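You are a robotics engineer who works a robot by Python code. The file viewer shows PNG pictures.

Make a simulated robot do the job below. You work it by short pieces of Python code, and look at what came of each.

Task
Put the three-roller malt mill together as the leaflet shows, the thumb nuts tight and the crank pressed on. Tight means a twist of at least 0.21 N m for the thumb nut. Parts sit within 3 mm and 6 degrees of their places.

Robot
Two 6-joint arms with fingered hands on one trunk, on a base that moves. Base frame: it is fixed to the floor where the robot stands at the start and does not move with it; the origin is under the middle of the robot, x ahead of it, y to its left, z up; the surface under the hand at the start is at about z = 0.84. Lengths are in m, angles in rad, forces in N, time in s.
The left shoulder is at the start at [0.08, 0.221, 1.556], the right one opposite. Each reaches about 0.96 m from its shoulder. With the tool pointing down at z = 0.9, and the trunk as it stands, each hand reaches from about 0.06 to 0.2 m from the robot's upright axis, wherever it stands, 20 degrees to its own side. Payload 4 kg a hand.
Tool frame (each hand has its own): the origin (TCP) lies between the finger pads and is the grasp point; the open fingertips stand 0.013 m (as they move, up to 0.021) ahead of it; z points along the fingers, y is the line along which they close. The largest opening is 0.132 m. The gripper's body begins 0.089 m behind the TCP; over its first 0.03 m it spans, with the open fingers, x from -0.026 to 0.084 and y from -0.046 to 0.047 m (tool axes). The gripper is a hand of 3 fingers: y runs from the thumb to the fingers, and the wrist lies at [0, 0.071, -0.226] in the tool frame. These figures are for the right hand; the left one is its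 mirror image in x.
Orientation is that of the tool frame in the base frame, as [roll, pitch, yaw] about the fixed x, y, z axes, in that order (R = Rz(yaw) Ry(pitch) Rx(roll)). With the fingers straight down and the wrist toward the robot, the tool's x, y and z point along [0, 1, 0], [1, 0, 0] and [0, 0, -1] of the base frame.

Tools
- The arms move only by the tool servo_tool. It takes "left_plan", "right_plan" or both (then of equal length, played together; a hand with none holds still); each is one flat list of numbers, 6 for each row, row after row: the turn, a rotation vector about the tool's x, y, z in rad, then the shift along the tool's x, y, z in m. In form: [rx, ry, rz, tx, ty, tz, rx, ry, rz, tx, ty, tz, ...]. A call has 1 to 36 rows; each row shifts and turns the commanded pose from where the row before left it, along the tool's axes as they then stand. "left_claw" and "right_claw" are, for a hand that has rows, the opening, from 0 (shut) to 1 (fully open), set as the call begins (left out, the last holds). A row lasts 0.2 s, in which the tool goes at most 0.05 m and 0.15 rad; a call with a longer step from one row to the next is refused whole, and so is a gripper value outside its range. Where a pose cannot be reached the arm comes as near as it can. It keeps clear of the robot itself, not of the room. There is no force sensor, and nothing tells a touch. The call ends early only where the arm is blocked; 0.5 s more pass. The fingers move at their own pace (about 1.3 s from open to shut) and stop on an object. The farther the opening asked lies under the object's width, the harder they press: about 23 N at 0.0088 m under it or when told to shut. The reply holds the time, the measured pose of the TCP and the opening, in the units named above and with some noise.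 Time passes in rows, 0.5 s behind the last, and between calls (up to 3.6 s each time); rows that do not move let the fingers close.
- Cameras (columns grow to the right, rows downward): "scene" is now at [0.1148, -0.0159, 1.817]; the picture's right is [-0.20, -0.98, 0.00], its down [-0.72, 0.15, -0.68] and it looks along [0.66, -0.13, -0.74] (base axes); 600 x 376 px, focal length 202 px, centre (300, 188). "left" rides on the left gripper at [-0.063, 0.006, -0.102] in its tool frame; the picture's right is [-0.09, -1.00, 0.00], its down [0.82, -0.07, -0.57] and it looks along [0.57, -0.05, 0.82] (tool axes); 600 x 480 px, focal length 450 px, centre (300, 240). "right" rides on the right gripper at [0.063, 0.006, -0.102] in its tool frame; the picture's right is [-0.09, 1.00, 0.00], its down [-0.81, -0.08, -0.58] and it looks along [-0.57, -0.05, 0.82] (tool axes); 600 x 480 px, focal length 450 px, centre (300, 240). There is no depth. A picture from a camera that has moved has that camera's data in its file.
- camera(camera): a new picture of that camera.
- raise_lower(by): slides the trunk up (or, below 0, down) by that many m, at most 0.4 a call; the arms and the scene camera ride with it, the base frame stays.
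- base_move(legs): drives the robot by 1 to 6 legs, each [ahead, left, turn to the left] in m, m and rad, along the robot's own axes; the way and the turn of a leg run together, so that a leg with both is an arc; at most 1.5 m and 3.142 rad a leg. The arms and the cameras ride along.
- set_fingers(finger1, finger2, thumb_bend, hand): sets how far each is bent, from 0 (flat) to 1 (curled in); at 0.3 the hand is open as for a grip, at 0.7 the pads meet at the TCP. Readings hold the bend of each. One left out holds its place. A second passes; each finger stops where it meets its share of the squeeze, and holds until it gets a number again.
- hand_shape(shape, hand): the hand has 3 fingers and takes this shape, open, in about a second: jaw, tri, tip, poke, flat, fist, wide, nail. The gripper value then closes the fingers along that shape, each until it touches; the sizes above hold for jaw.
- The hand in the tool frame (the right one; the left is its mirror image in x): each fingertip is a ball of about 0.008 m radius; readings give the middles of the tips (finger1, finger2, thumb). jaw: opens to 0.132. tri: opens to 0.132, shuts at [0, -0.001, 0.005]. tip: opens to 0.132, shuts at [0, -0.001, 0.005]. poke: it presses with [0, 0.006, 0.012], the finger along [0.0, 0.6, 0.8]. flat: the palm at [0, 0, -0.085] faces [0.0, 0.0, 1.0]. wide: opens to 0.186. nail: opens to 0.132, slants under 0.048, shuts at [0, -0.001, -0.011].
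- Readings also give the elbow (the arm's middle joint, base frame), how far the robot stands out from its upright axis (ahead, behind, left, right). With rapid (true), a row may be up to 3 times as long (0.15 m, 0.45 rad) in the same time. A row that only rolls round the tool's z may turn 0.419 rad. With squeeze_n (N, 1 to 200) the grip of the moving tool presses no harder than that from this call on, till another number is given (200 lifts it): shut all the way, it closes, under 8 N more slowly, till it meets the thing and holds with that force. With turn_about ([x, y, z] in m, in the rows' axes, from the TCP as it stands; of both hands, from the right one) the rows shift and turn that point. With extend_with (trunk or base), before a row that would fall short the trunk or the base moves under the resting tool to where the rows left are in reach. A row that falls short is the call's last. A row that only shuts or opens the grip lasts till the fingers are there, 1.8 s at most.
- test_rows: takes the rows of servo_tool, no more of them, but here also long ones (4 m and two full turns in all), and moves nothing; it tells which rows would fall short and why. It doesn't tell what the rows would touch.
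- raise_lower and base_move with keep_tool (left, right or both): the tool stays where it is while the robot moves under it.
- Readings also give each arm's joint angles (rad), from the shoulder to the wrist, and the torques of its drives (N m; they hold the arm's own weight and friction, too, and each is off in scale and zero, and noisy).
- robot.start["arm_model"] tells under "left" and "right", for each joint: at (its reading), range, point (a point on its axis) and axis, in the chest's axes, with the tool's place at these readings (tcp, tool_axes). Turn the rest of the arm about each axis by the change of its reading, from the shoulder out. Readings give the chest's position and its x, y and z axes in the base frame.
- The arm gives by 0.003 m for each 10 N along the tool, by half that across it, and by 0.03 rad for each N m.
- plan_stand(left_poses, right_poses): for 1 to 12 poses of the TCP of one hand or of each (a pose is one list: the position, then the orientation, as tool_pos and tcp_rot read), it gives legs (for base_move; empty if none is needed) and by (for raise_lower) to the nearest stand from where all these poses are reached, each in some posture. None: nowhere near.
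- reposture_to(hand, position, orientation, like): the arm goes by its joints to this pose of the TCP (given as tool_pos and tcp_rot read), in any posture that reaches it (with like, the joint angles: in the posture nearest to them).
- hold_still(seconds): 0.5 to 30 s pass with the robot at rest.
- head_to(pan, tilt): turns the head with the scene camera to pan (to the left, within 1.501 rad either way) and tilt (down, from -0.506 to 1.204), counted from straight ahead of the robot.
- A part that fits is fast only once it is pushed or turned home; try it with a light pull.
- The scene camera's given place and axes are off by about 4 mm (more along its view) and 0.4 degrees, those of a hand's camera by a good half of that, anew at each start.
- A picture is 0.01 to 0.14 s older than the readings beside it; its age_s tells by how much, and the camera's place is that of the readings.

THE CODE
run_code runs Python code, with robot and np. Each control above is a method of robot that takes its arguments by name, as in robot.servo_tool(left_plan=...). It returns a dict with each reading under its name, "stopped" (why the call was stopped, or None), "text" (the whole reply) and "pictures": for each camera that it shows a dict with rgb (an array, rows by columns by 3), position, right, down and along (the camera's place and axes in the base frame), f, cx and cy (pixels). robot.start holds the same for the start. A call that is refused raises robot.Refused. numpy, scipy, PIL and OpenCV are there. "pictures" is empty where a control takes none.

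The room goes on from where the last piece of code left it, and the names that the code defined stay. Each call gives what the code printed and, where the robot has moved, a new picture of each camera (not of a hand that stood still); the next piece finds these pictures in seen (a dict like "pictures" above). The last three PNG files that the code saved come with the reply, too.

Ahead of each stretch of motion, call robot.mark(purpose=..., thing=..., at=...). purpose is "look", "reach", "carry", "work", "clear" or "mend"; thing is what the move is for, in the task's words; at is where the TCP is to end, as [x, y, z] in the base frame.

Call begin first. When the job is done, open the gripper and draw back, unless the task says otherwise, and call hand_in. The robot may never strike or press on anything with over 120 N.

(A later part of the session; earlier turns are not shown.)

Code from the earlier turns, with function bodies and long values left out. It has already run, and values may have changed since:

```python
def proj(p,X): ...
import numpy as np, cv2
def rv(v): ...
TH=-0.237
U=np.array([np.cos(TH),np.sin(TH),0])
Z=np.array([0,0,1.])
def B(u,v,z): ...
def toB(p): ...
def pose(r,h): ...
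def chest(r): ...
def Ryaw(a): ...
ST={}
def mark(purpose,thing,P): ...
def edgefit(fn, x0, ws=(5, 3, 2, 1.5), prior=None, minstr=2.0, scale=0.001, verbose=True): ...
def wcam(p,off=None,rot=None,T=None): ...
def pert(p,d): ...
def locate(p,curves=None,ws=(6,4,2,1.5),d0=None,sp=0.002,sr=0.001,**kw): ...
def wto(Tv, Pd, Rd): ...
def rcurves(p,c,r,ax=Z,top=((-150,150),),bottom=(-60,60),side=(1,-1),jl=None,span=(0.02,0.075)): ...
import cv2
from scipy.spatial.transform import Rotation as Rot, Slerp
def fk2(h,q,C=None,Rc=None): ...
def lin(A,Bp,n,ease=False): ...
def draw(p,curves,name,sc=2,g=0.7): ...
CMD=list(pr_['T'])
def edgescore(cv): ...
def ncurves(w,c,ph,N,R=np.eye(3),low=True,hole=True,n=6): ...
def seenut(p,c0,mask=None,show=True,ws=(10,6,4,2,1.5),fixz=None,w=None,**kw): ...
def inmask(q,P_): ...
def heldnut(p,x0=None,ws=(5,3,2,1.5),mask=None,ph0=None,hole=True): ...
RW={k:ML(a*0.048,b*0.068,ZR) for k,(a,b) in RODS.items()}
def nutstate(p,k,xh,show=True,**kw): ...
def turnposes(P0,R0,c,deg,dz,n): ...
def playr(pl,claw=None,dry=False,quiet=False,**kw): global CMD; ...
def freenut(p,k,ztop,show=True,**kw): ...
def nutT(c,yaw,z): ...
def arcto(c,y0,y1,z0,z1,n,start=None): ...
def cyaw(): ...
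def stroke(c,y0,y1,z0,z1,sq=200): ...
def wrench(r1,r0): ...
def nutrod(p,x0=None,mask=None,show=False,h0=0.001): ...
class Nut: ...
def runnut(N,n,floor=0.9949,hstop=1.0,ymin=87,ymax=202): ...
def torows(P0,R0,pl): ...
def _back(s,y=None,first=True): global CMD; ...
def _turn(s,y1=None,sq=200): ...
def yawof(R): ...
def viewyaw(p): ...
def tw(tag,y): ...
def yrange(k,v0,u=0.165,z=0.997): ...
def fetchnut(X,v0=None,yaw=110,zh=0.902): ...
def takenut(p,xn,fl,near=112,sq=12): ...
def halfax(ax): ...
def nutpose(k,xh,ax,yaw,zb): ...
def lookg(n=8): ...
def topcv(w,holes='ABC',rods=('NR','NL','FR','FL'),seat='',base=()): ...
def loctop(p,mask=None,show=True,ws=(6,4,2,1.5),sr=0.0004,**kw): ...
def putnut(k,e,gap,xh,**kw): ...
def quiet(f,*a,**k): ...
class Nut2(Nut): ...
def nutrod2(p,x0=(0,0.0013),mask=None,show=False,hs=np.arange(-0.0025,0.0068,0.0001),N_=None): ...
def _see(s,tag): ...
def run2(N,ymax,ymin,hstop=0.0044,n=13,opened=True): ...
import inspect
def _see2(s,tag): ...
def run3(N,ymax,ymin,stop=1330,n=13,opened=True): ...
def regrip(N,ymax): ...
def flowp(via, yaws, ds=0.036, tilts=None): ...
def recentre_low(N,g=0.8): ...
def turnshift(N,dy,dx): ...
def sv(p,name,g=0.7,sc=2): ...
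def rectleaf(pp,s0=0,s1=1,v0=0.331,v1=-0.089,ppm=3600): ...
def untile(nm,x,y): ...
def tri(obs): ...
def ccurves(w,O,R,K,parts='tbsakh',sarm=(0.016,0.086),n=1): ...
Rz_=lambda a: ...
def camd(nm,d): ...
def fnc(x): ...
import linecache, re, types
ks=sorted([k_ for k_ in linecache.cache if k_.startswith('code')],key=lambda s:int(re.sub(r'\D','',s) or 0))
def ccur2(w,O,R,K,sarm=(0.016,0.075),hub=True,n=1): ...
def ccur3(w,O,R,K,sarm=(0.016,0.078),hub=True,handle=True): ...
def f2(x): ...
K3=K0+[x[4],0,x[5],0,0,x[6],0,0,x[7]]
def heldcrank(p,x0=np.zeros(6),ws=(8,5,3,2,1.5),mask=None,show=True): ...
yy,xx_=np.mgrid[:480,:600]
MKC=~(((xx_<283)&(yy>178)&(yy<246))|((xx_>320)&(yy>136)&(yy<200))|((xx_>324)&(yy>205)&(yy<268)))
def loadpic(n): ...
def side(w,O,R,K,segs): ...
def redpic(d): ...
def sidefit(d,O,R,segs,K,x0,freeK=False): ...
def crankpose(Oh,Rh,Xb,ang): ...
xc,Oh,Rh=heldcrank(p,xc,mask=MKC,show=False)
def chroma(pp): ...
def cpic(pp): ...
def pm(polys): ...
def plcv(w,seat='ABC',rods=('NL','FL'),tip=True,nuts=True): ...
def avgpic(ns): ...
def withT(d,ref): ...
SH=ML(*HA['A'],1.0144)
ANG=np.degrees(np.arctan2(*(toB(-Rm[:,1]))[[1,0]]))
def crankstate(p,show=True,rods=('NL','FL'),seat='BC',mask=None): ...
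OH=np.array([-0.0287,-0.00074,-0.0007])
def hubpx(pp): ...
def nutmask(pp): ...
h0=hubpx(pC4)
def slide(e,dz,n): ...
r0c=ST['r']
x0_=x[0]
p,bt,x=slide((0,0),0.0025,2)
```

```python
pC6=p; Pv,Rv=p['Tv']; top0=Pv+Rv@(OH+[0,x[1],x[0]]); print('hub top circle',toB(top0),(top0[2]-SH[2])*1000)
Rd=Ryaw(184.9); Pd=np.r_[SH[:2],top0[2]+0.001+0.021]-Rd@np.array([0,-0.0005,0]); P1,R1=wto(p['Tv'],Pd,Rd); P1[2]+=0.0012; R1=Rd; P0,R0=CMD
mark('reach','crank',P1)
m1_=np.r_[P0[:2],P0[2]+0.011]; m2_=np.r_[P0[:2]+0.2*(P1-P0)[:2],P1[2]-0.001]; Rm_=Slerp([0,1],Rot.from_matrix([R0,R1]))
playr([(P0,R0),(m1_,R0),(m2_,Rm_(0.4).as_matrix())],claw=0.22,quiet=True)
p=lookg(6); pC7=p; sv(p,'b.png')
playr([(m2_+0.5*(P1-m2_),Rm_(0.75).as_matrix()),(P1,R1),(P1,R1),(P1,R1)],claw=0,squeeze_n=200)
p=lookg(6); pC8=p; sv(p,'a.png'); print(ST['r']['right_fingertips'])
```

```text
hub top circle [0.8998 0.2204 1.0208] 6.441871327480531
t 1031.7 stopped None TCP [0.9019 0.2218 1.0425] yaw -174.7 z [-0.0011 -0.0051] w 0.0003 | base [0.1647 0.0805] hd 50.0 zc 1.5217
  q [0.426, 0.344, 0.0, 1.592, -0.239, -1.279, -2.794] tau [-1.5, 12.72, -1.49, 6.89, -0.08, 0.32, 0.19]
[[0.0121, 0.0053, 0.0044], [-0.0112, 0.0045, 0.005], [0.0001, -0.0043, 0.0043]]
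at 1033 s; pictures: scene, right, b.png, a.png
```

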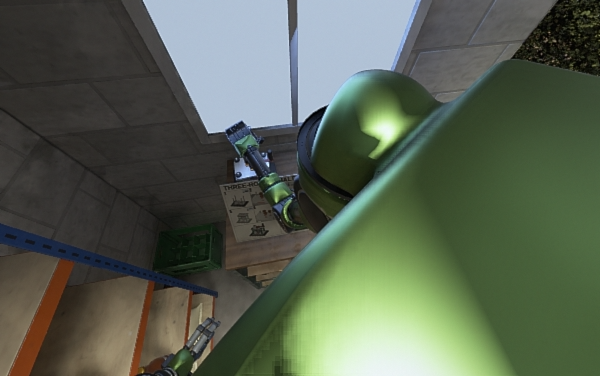

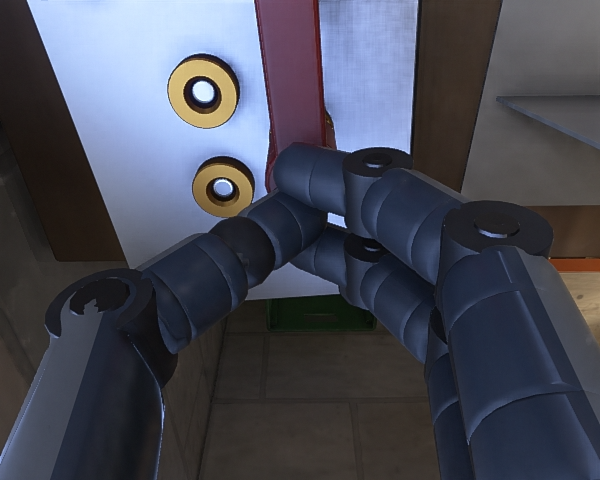

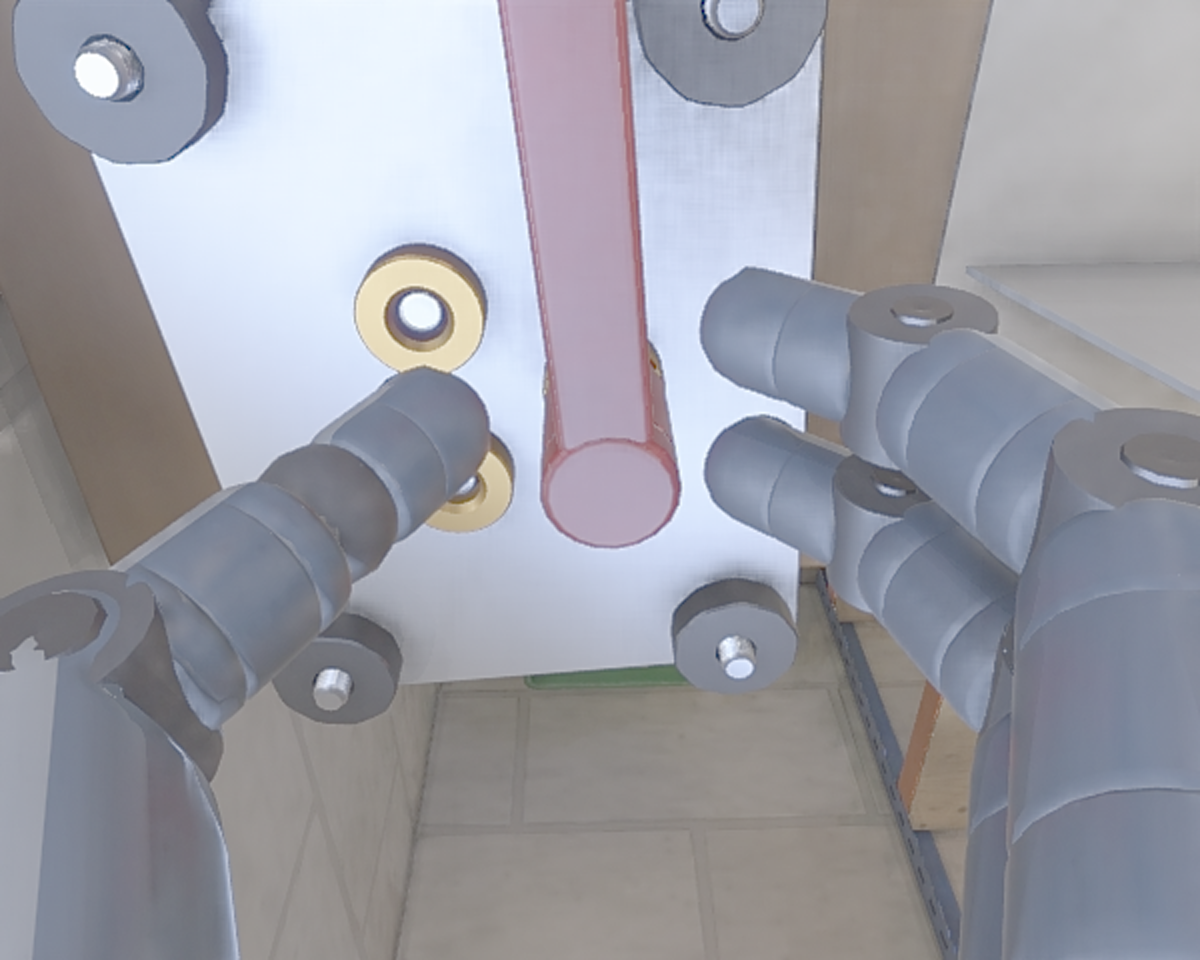

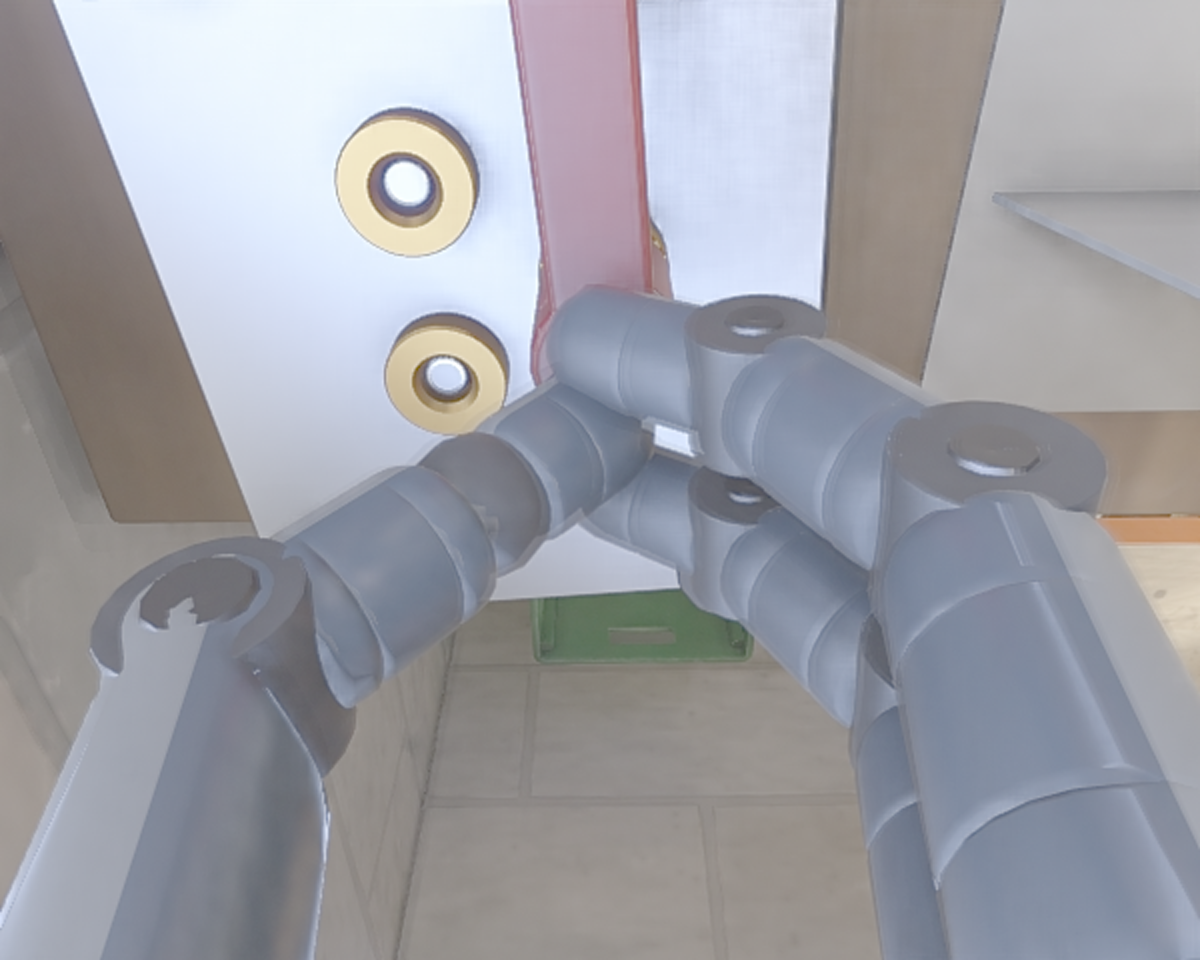

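```python
def openmask(): return pm([[(352,134),(378,132),(425,146),(462,141),(498,155),(498,168),(548,204),(600,205),(600,480),(485,480),(488,366),(432,306),(416,282),(362,256),(351,234),(358,214),(380,207),(418,226),(420,208),(362,184),(349,162)],[(198,182),(220,182),(238,194),(246,215),(236,236),(200,268),(196,280),(176,292),(172,308),(110,366),(112,392),(118,480),(0,480),(0,302),(30,286),(62,284),(116,242),(132,240),(140,226),(160,220)]])
def crankheight(p,base,rods=('NL','FL','FR'),show=True):
    w=wcam(p); m=base.copy()
    for k_ in RW:
        c=proj(w,RW[k_]-[0,0,0.009]).ravel(); d=(RW[k_]-w['position'])@w['along']; m&=np.hypot(xx_-c[0],yy-c[1])>450*0.019/d
        c=proj(w,RW[k_]).ravel(); m|=(np.hypot(xx_-c[0],yy-c[1])<450*0.0045/d)&base
    e=Rz_(TH+np.radians(ANG)); O=np.r_[SH[:2],1.0208]; pts=np.array([O+e[:,0]*s+e[:,1]*t+Z*h for s in (-0.014,0.085) for t in (-0.012,0.012) for h in (0,-0.03)])
    hull_=cv2.convexHull(np.clip(proj(w,pts),-3000,3000).astype(np.int32)); mm=np.ones((480,600),np.uint8); cv2.fillPoly(mm,[hull_],0); p['mask']=m&(mm>0)
    locate(p,lambda w:topcv(w,holes='',seat='BC',rods=rods),ws=(8,5,3,2,1.5),sr=0.0005); w=pert(p,p['d']); w['mask']=base
    fn=lambda x:ccur3(w,O+Z*x[0]+U*x[1],rv(e[:,1]*x[3]*20)@Rz_(x[2]*20)@e,K3,hub=False,handle=False)
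    x=edgefit(fn,np.zeros(4),ws=(8,5,3,2,1.5),prior=lambda x:np.r_[x[1]/0.001*0.5,x[3]*20/0.03*0.5]); print('hub top circle %.2f mm above the shaft end, du %.2f, arm dir %.1f, droop %.1f'%((O[2]+x[0]-SH[2])*1000,x[1]*1000,ANG+np.degrees(x[2]*20),np.degrees(x[3]*20)))
    if show: draw(p,p['cv']+fn(x),'b.png')
    return x
crankheight(pC7,openmask())
p=lookg(6); pC8=p; r0c=ST['r']; p['mask']=(yy<140)|((xx_<250)&(yy<215))|((xx_<130)&(yy<262)); p['mask']&=~((xx_>250)&(xx_<340))
locate(p,lambda w:topcv(w,holes='',seat='BC',rods=()),ws=(8,5,3,2,1.5),sr=0.0004); print('TCP vs shaft',toB(p['Tv'][0]-SH)*1000,'cmd-read',toB(CMD[0]-p['T'][0])*1000)
```

```text
edgefit n 123 med|r| 0.24 p90 0.87 sd(mm) [0.12 0.09 0.13 0.31 0.55 0.27]
locate d(mm,bench) [-2.6672 -0.0077 -0.9089] rot [ 0.0011 -0.0072 -0.0003]
edgefit n 87 med|r| 0.17 p90 0.52 sd(mm) [0.08 0.04 0.05 0.32]
hub top circle 6.22 mm above the shaft end, du -0.13, arm dir -85.1, droop 0.6
edgefit n 94 med|r| 0.24 p90 0.81 sd(mm) [0.17 0.11 0.16 0.4  0.73 0.36]
locate d(mm,bench) [-2.1194  0.1815 -0.948 ] rot [ 0.0031 -0.0144  0.0008]
TCP vs shaft [-0.1824  0.5321 26.8714] cmd-read [ 0.5596 -1.6328  0.878 ]
at 1037 s; pictures: b.png
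```

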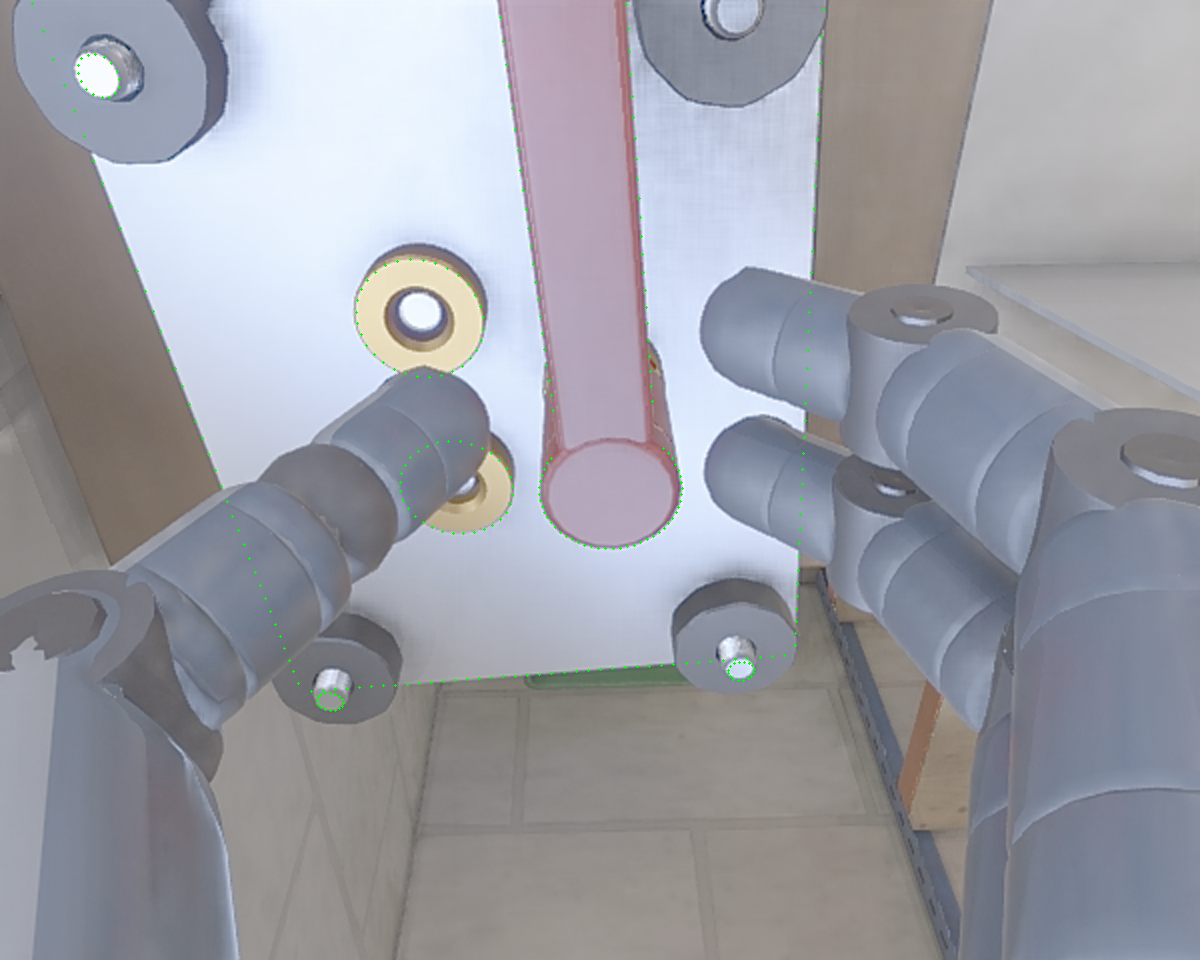

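```python
def pressto(dz,n):
    P0,R0=CMD; b=P0-[0,0,dz]; mark('work','crank',b); playr(lin((P0,R0),(b,R0),n),quiet=True); r=ST['r']
    p=lookg(6); wrench(r,r0c); p['mask']=((yy<140)|((xx_<250)&(yy<215))|((xx_<130)&(yy<262)))&~((xx_>245)&(xx_<345))
    quiet(locate,p,lambda w:topcv(w,holes='',seat='BC',rods=()),ws=(8,5,3,2,1.5),sr=0.0004); print('TCP vs shaft',toB(p['Tv'][0]-SH)*1000,'cmd-read',toB(CMD[0]-p['T'][0])*1000,'tips',r['right_fingertips']); sv(p,'a.png'); return p
pP1=pressto(0.0135,5)
```

```text
hand pushes with N (bench) [-0.1613  0.0962 -6.4287] torque [-0.0594 -0.0634 -0.0515] sd z 0.10
TCP vs shaft [-1.0876  0.2579 19.2697] cmd-read [ 1.7791 -1.034  -4.6798] tips [[0.0125, 0.0021, 0.0039], [-0.0123, 0.0006, 0.0038], [-0.0005, -0.0011, 0.0015]]
at 1040 s; pictures: scene, right, a.png
```

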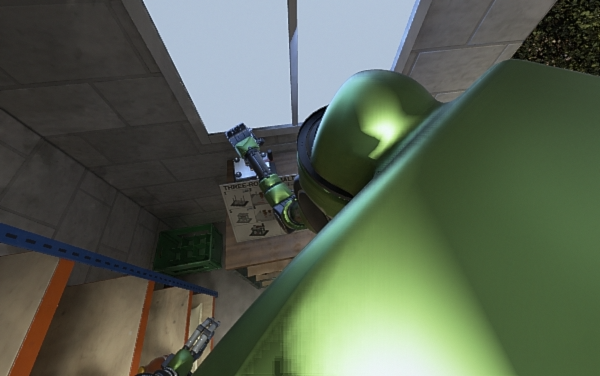

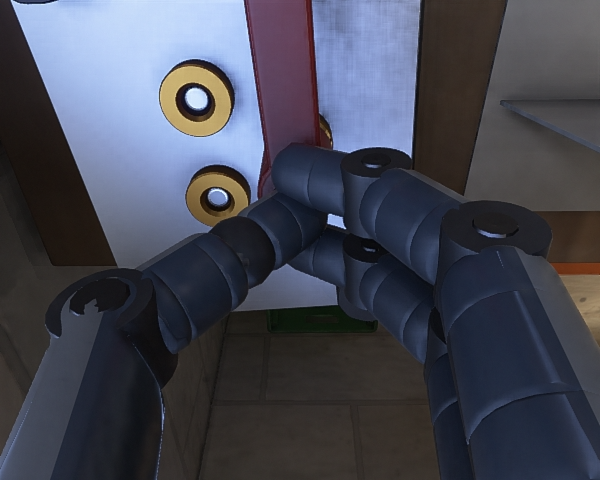

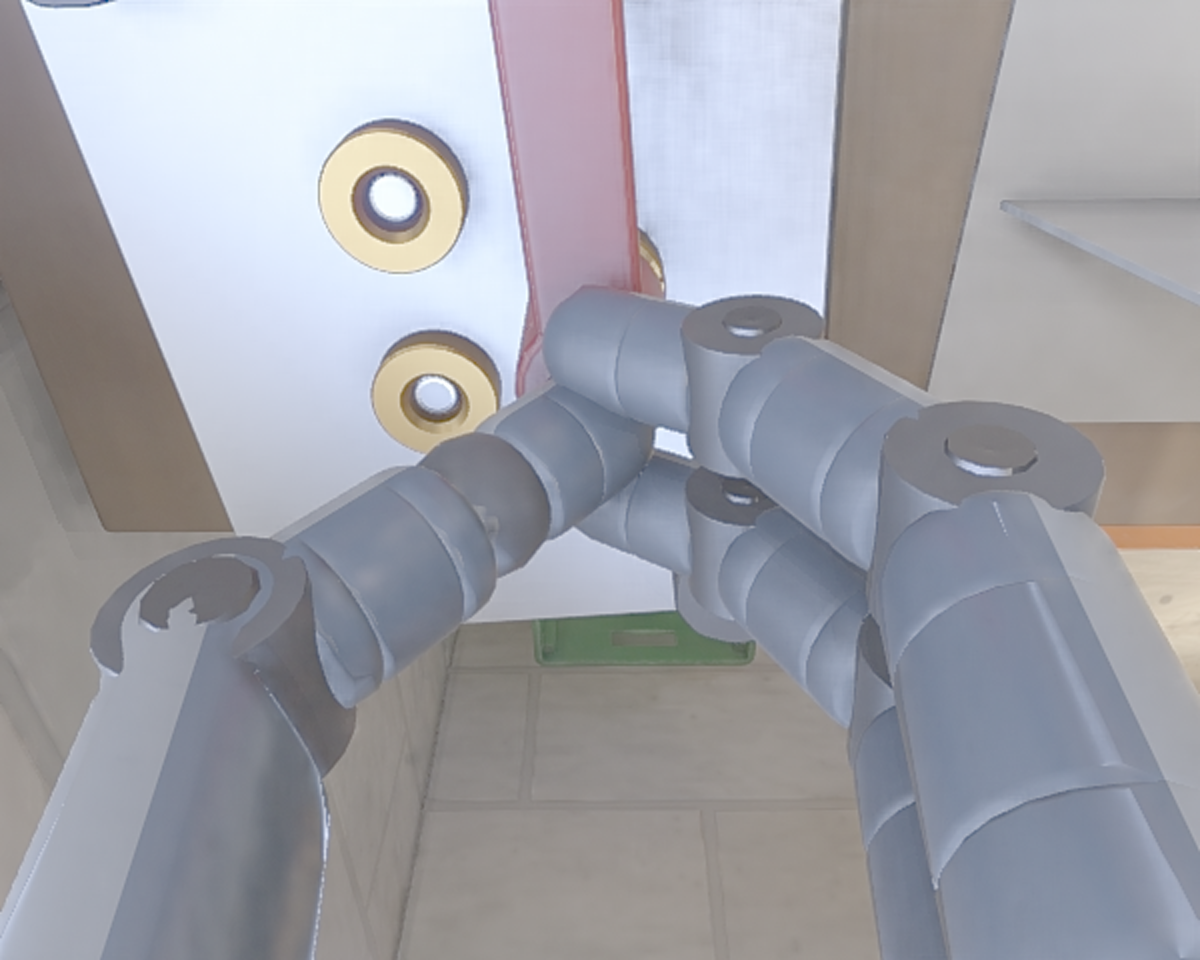

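```python
print(r0c['right_joint torques'],ST['r']['right_joint torques'],r0c['right_joint angles'],ST['r']['right_joint angles'])
rr=robot.camera(camera='right'); print({k_:rr[k_] for k_ in rr if k_ in ('right_joint torques','right_tool_pos','chest position','time_s')}, list(rr)[:8])
C,Rc=chest(ST['r']); q=np.array(ST['r']['right_joint angles']); P,R,_=fk2('right',q,C,Rc); J=[]
for i in range(7):
    dq=q.copy(); dq[i]+=1e-5; J.append((fk2('right',dq,C,Rc)[0]-P)[2]/1e-5)
print(np.round(J,3)); print(CMD[0],pose(ST['r'],'right')[0],pose(r0c,'right')[0],r0c['chest position'],ST['r']['chest position'])
```

```text
[-1.5, 12.72, -1.49, 6.89, -0.08, 0.32, 0.19] [-2.12, 8.62, -1.19, 4.46, -0.08, -0.08, 0.2] [0.426, 0.344, 0.0, 1.592, -0.239, -1.279, -2.794] [0.426, 0.337, 0.0, 1.578, -0.241, -1.255, -2.789]
{} ['stopped', 'text', 'taken', 'pictures']
[-0.001  0.563  0.     0.402 -0.024  0.067 -0.   ]
[0.9287 0.0009 1.0296] [0.927  0.0016 1.0339] [0.9288 0.0038 1.0425] [0.1806, 0.0408, 1.5217] [0.1779, 0.0406, 1.5223]
at 1042 s; pictures: none, as the robot has not moved
```

```python
pP2=pressto(0.008,3); print(ST['r']['right_joint torques'],ST['r']['chest position'])
```

```text
hand pushes with N (bench) [  1.4556  -0.557  -17.4737] torque [-0.0051 -0.0219 -0.047 ] sd z 0.10
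TCP vs shaft [-1.189   0.203  19.0167] cmd-read [  1.8073  -0.631  -12.1058] tips [[0.0118, 0.0026, 0.0029], [-0.012, 0.0012, 0.0037], [-0.0002, -0.0008, 0.0013]]
[-0.94, 3.14, -1.38, 0.09, 0.02, -0.62, 0.15] [0.1744, 0.0411, 1.5224]
at 1043 s; pictures: scene, a.png
```

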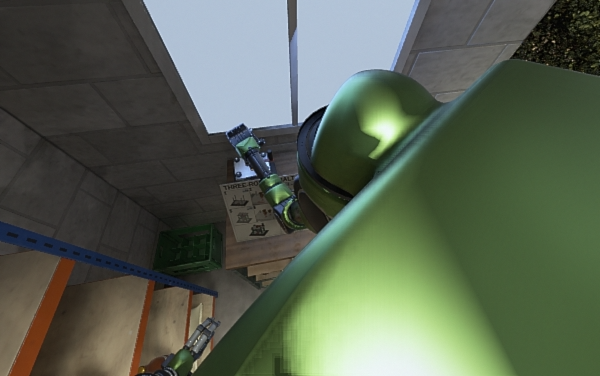

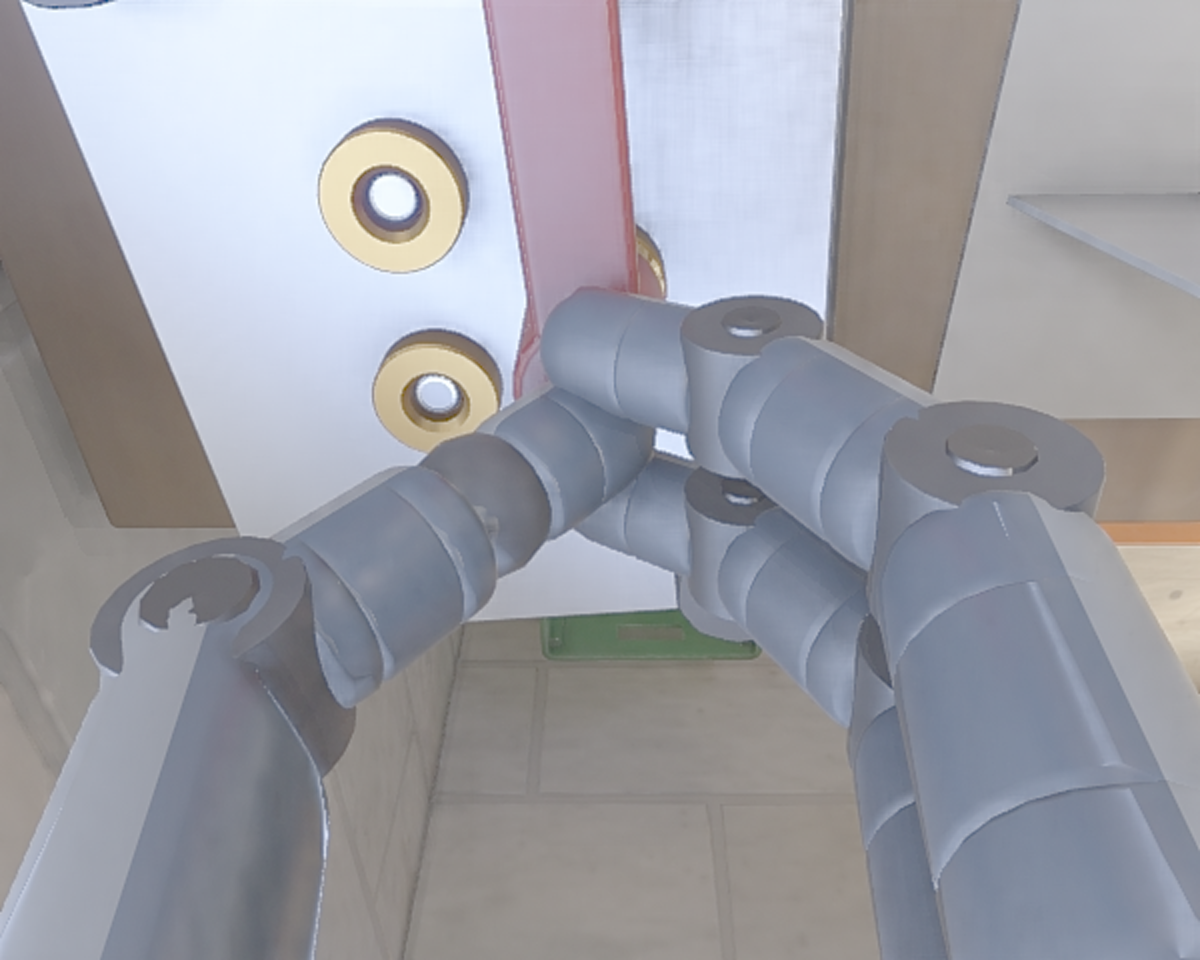

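```python
pP3=pressto(0.012,4); print(ST['r']['right_joint torques'],ST['r']['chest position'])
```

```text
hand pushes with N (bench) [  0.834    1.4919 -29.645 ] torque [ 0.0152 -0.0377 -0.136 ] sd z 0.11
TCP vs shaft [-1.251   0.3534 18.6081] cmd-read [  2.0839  -1.217  -24.4909] tips [[0.0118, 0.0026, 0.0029], [-0.012, 0.0012, 0.0037], [-0.0002, -0.0008, 0.0013]]
[-1.97, -3.97, -1.32, -4.73, 0.82, -1.45, 0.41] [0.1726, 0.0408, 1.5236]
at 1044 s; pictures: scene, a.png
```

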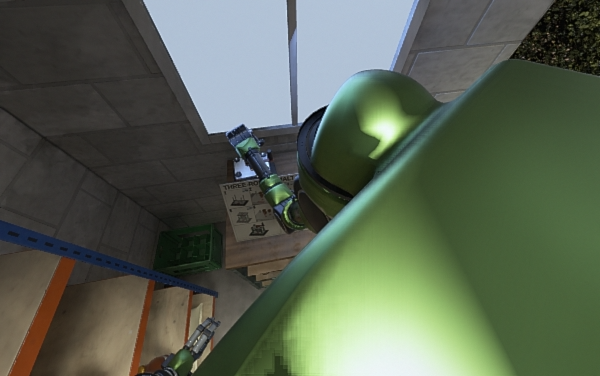

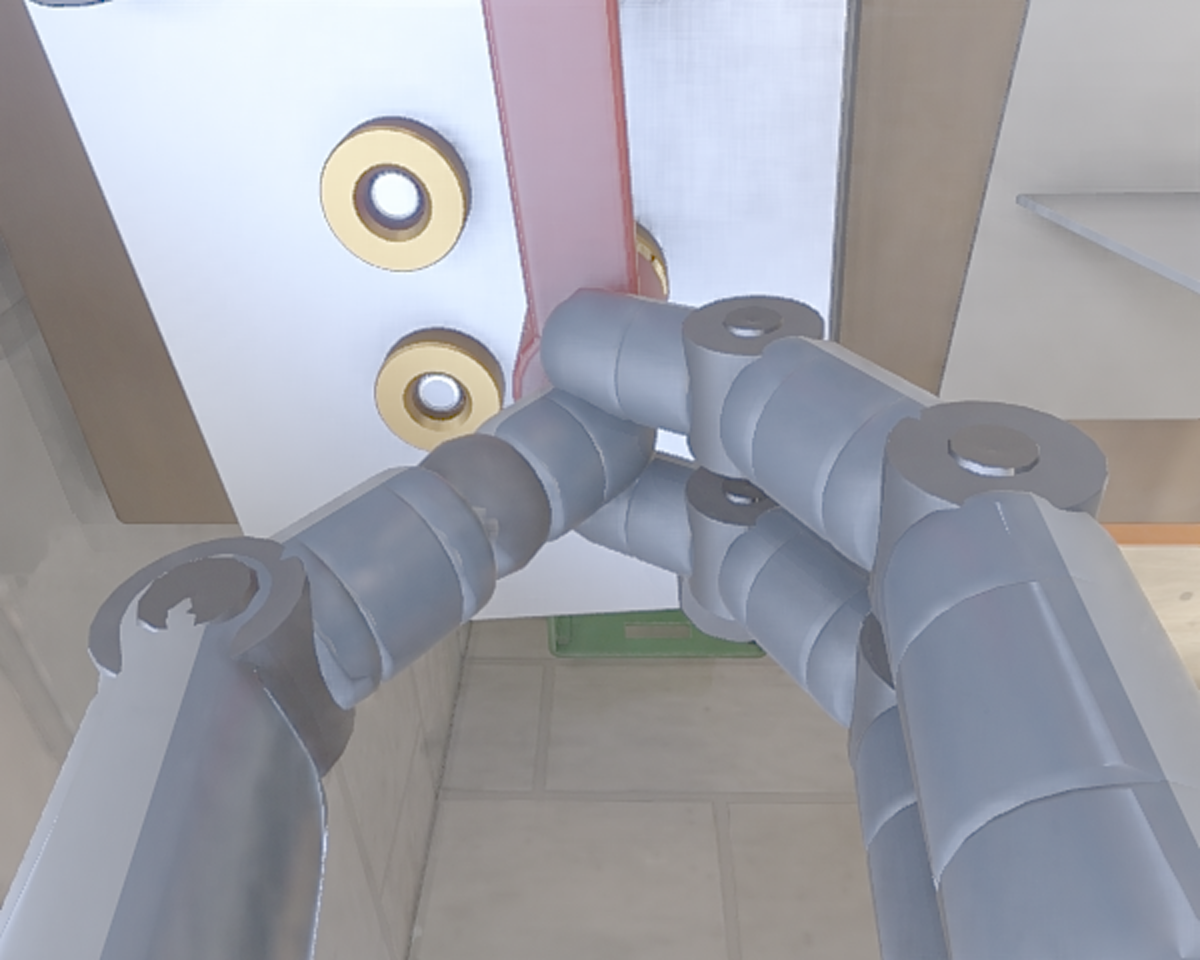

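```python
pP4=pressto(0.009,3); print(ST['r']['right_joint torques'],ST['r']['chest position'],ST['r']['stopped'])
```

```text
hand pushes with N (bench) [  3.689    3.1867 -43.1377] torque [ 0.0386 -0.0074 -0.0603] sd z 0.11
TCP vs shaft [-0.8603  0.6475 17.7824] cmd-read [  2.0564  -2.0971 -33.0762] tips [[0.0114, 0.0021, 0.0022], [-0.0119, 0.002, 0.0031], [-0.0003, 0.0007, 0.001]]
[-2.07, -10.01, -1.33, -9.92, 1.36, -1.77, 0.49] [0.1671, 0.0411, 1.5242] None
at 1045 s; pictures: scene, a.png
```

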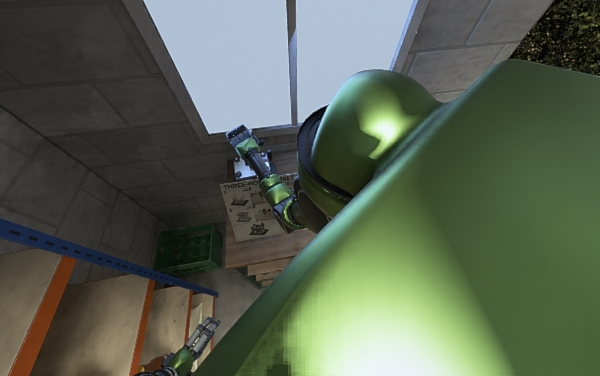

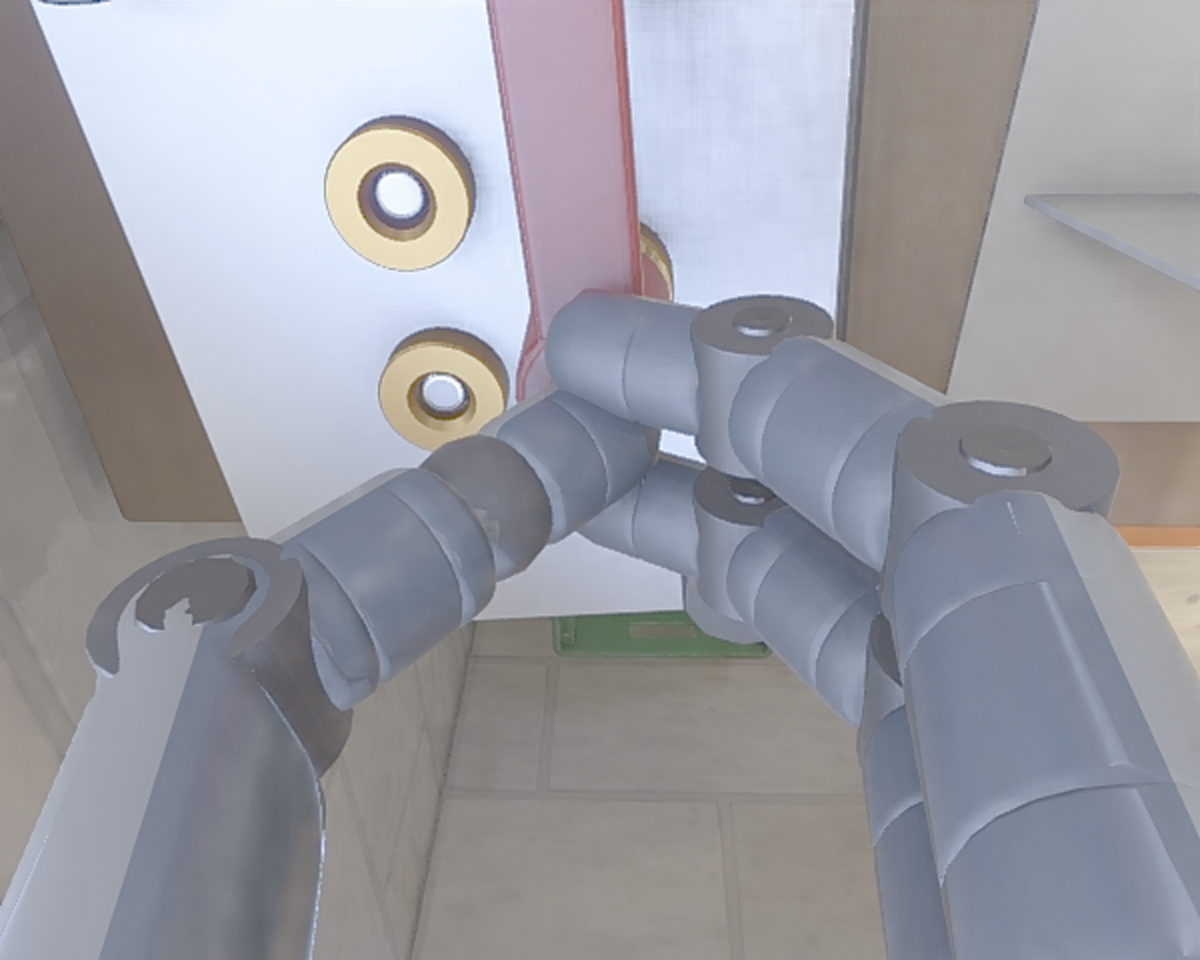

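```python
P0,R0=CMD; b=P0+[0,0,0.0425]; mark('reach','crank',b)
playr(lin((P0,R0),(b,R0),4),quiet=True)
playr([(b,R0)],claw=0.3)
p=lookg(6); pC9=p; sv(p,'a.png')
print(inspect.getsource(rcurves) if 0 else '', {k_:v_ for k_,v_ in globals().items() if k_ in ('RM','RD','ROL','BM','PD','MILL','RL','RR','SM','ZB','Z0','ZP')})
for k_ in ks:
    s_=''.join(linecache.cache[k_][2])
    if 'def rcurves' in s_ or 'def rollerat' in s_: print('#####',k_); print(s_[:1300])
```

```text
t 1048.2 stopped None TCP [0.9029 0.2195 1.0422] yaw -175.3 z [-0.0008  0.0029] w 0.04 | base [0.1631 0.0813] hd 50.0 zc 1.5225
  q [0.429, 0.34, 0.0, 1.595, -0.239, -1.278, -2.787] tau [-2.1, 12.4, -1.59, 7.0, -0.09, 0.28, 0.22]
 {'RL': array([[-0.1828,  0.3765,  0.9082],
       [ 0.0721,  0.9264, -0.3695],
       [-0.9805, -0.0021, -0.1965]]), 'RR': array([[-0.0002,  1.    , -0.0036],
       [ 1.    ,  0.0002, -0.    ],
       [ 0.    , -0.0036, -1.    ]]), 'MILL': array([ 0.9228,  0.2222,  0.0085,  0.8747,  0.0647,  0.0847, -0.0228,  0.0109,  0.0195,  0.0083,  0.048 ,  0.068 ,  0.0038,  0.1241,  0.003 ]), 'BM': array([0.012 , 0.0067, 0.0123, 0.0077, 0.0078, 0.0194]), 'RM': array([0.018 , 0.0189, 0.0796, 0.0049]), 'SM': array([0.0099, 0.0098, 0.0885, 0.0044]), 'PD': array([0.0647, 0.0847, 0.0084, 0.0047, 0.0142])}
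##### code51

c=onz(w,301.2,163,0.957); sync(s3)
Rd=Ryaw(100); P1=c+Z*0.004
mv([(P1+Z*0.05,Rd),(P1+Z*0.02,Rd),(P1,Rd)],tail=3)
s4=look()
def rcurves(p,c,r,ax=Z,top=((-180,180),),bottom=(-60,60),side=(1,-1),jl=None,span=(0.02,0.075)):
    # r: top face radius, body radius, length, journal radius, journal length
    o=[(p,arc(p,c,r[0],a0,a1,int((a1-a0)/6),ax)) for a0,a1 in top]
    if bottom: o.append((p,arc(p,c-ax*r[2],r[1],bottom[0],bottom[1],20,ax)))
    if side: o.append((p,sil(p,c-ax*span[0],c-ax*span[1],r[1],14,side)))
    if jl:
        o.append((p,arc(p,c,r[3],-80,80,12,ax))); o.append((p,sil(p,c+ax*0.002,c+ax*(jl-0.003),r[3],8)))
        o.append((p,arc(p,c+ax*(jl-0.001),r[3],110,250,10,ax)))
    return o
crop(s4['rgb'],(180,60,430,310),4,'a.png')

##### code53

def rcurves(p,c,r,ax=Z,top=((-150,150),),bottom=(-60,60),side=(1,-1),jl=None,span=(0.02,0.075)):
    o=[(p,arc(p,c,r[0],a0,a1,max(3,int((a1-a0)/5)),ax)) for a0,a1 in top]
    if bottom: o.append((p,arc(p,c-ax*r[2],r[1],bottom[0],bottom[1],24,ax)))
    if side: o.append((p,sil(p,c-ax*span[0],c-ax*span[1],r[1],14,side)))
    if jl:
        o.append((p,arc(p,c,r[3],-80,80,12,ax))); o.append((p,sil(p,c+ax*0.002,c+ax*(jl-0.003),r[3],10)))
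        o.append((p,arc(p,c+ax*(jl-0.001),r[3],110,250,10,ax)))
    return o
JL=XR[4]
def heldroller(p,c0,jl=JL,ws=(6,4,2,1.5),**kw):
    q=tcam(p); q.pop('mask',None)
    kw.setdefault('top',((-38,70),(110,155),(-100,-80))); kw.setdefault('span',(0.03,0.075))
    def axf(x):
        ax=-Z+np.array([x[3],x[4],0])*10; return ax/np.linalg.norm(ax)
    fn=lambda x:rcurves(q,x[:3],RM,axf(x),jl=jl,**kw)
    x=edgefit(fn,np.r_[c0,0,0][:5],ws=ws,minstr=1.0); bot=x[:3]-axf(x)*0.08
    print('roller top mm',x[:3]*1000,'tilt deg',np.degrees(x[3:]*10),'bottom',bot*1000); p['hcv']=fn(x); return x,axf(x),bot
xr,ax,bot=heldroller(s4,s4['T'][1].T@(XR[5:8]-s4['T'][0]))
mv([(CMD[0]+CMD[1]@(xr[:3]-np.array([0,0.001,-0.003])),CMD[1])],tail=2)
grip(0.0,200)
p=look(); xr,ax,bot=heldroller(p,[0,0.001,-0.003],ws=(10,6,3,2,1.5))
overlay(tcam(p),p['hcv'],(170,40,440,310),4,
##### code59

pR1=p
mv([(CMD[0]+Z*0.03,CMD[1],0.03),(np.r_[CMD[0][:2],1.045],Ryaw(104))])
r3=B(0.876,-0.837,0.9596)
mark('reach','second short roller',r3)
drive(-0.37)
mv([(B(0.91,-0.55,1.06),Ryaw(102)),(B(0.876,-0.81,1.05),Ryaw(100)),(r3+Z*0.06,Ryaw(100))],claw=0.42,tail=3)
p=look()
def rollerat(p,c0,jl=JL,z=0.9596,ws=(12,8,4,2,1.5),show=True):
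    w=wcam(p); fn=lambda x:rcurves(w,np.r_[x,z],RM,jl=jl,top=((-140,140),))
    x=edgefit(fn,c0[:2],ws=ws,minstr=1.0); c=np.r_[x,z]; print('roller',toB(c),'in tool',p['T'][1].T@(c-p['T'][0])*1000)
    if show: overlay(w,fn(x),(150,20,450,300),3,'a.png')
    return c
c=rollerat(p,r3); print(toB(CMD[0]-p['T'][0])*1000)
at 1048 s; pictures: scene, right, left, a.png
```

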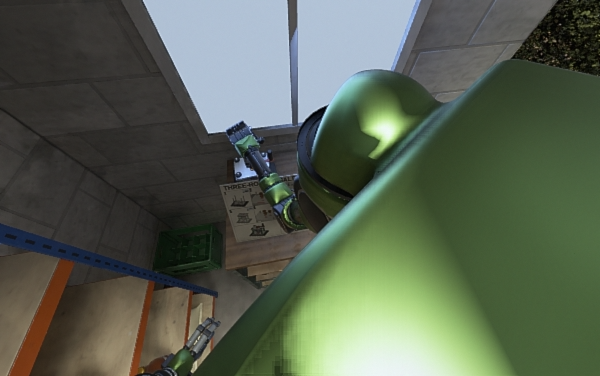

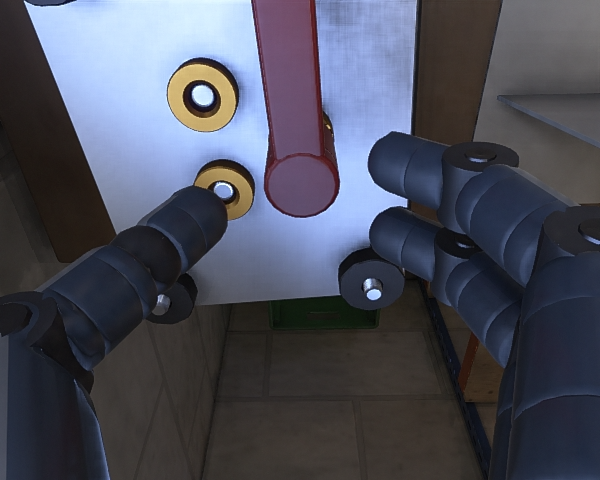

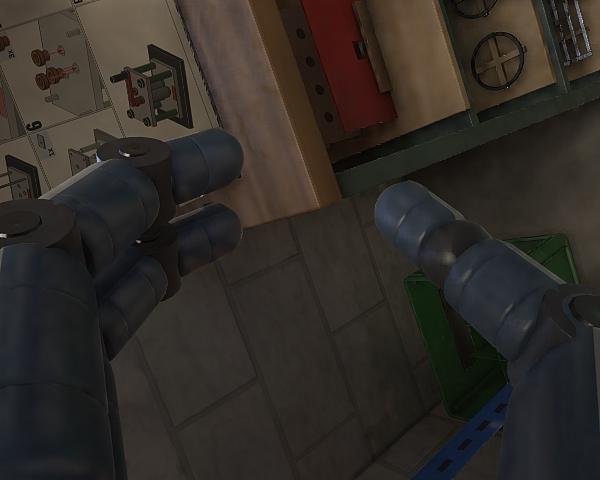

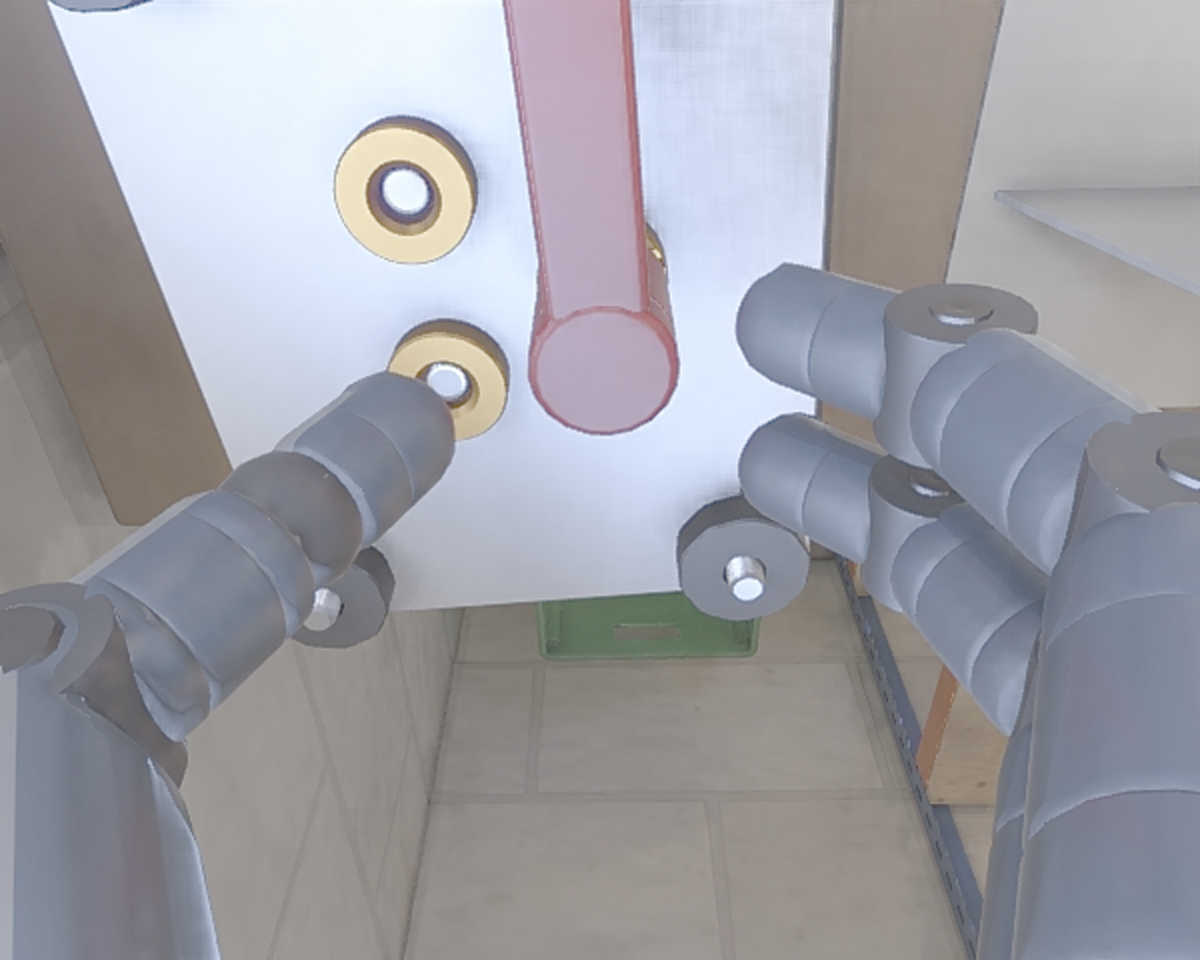

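```python
MKO3=pm([[(370,134),(396,130),(444,146),(480,141),(518,155),(518,168),(575,206),(600,205),(600,480),(488,480),(505,368),(448,306),(432,282),(380,256),(368,234),(376,214),(398,206),(436,224),(438,208),(380,184),(367,162)],[(174,188),(198,184),(218,194),(230,216),(220,240),(182,268),(178,282),(158,296),(152,312),(94,370),(96,392),(110,480),(0,480),(0,292),(40,290),(110,246),(120,232),(140,224)]])
x9=crankheight(pC9,MKO3,rods=('NL',)); p=pC9
Rd=Ryaw(166.5); top=np.r_[SH[:2],1.0208+x9[0]+0.001]+U*x9[1]; Pd=top-Rd@np.array([0,0.0005,-0.006]); P1,R1=wto(p['Tv'],Pd,Rd); R1=Rd
mark('reach','crank',P1); P0,R0=CMD
playr(lin((P0,R0),(P1,R1),4),quiet=True)
p=lookg(6); pC10=p; sv(p,'a.png'); r0c=ST['r']
```

```text
edgefit n 123 med|r| 0.30 p90 0.78 sd(mm) [0.12 0.12 0.13 0.43 0.58 0.33]
locate d(mm,bench) [-1.8705 -0.2507 -0.2829] rot [-0.0028 -0.0034 -0.0003]
edgefit n 71 med|r| 0.16 p90 0.42 sd(mm) [0.1  0.04 0.07 0.47]
hub top circle 5.40 mm above the shaft end, du 0.33, arm dir -85.3, droop 0.7
at 1050 s; pictures: scene, right, b.png, a.png
```

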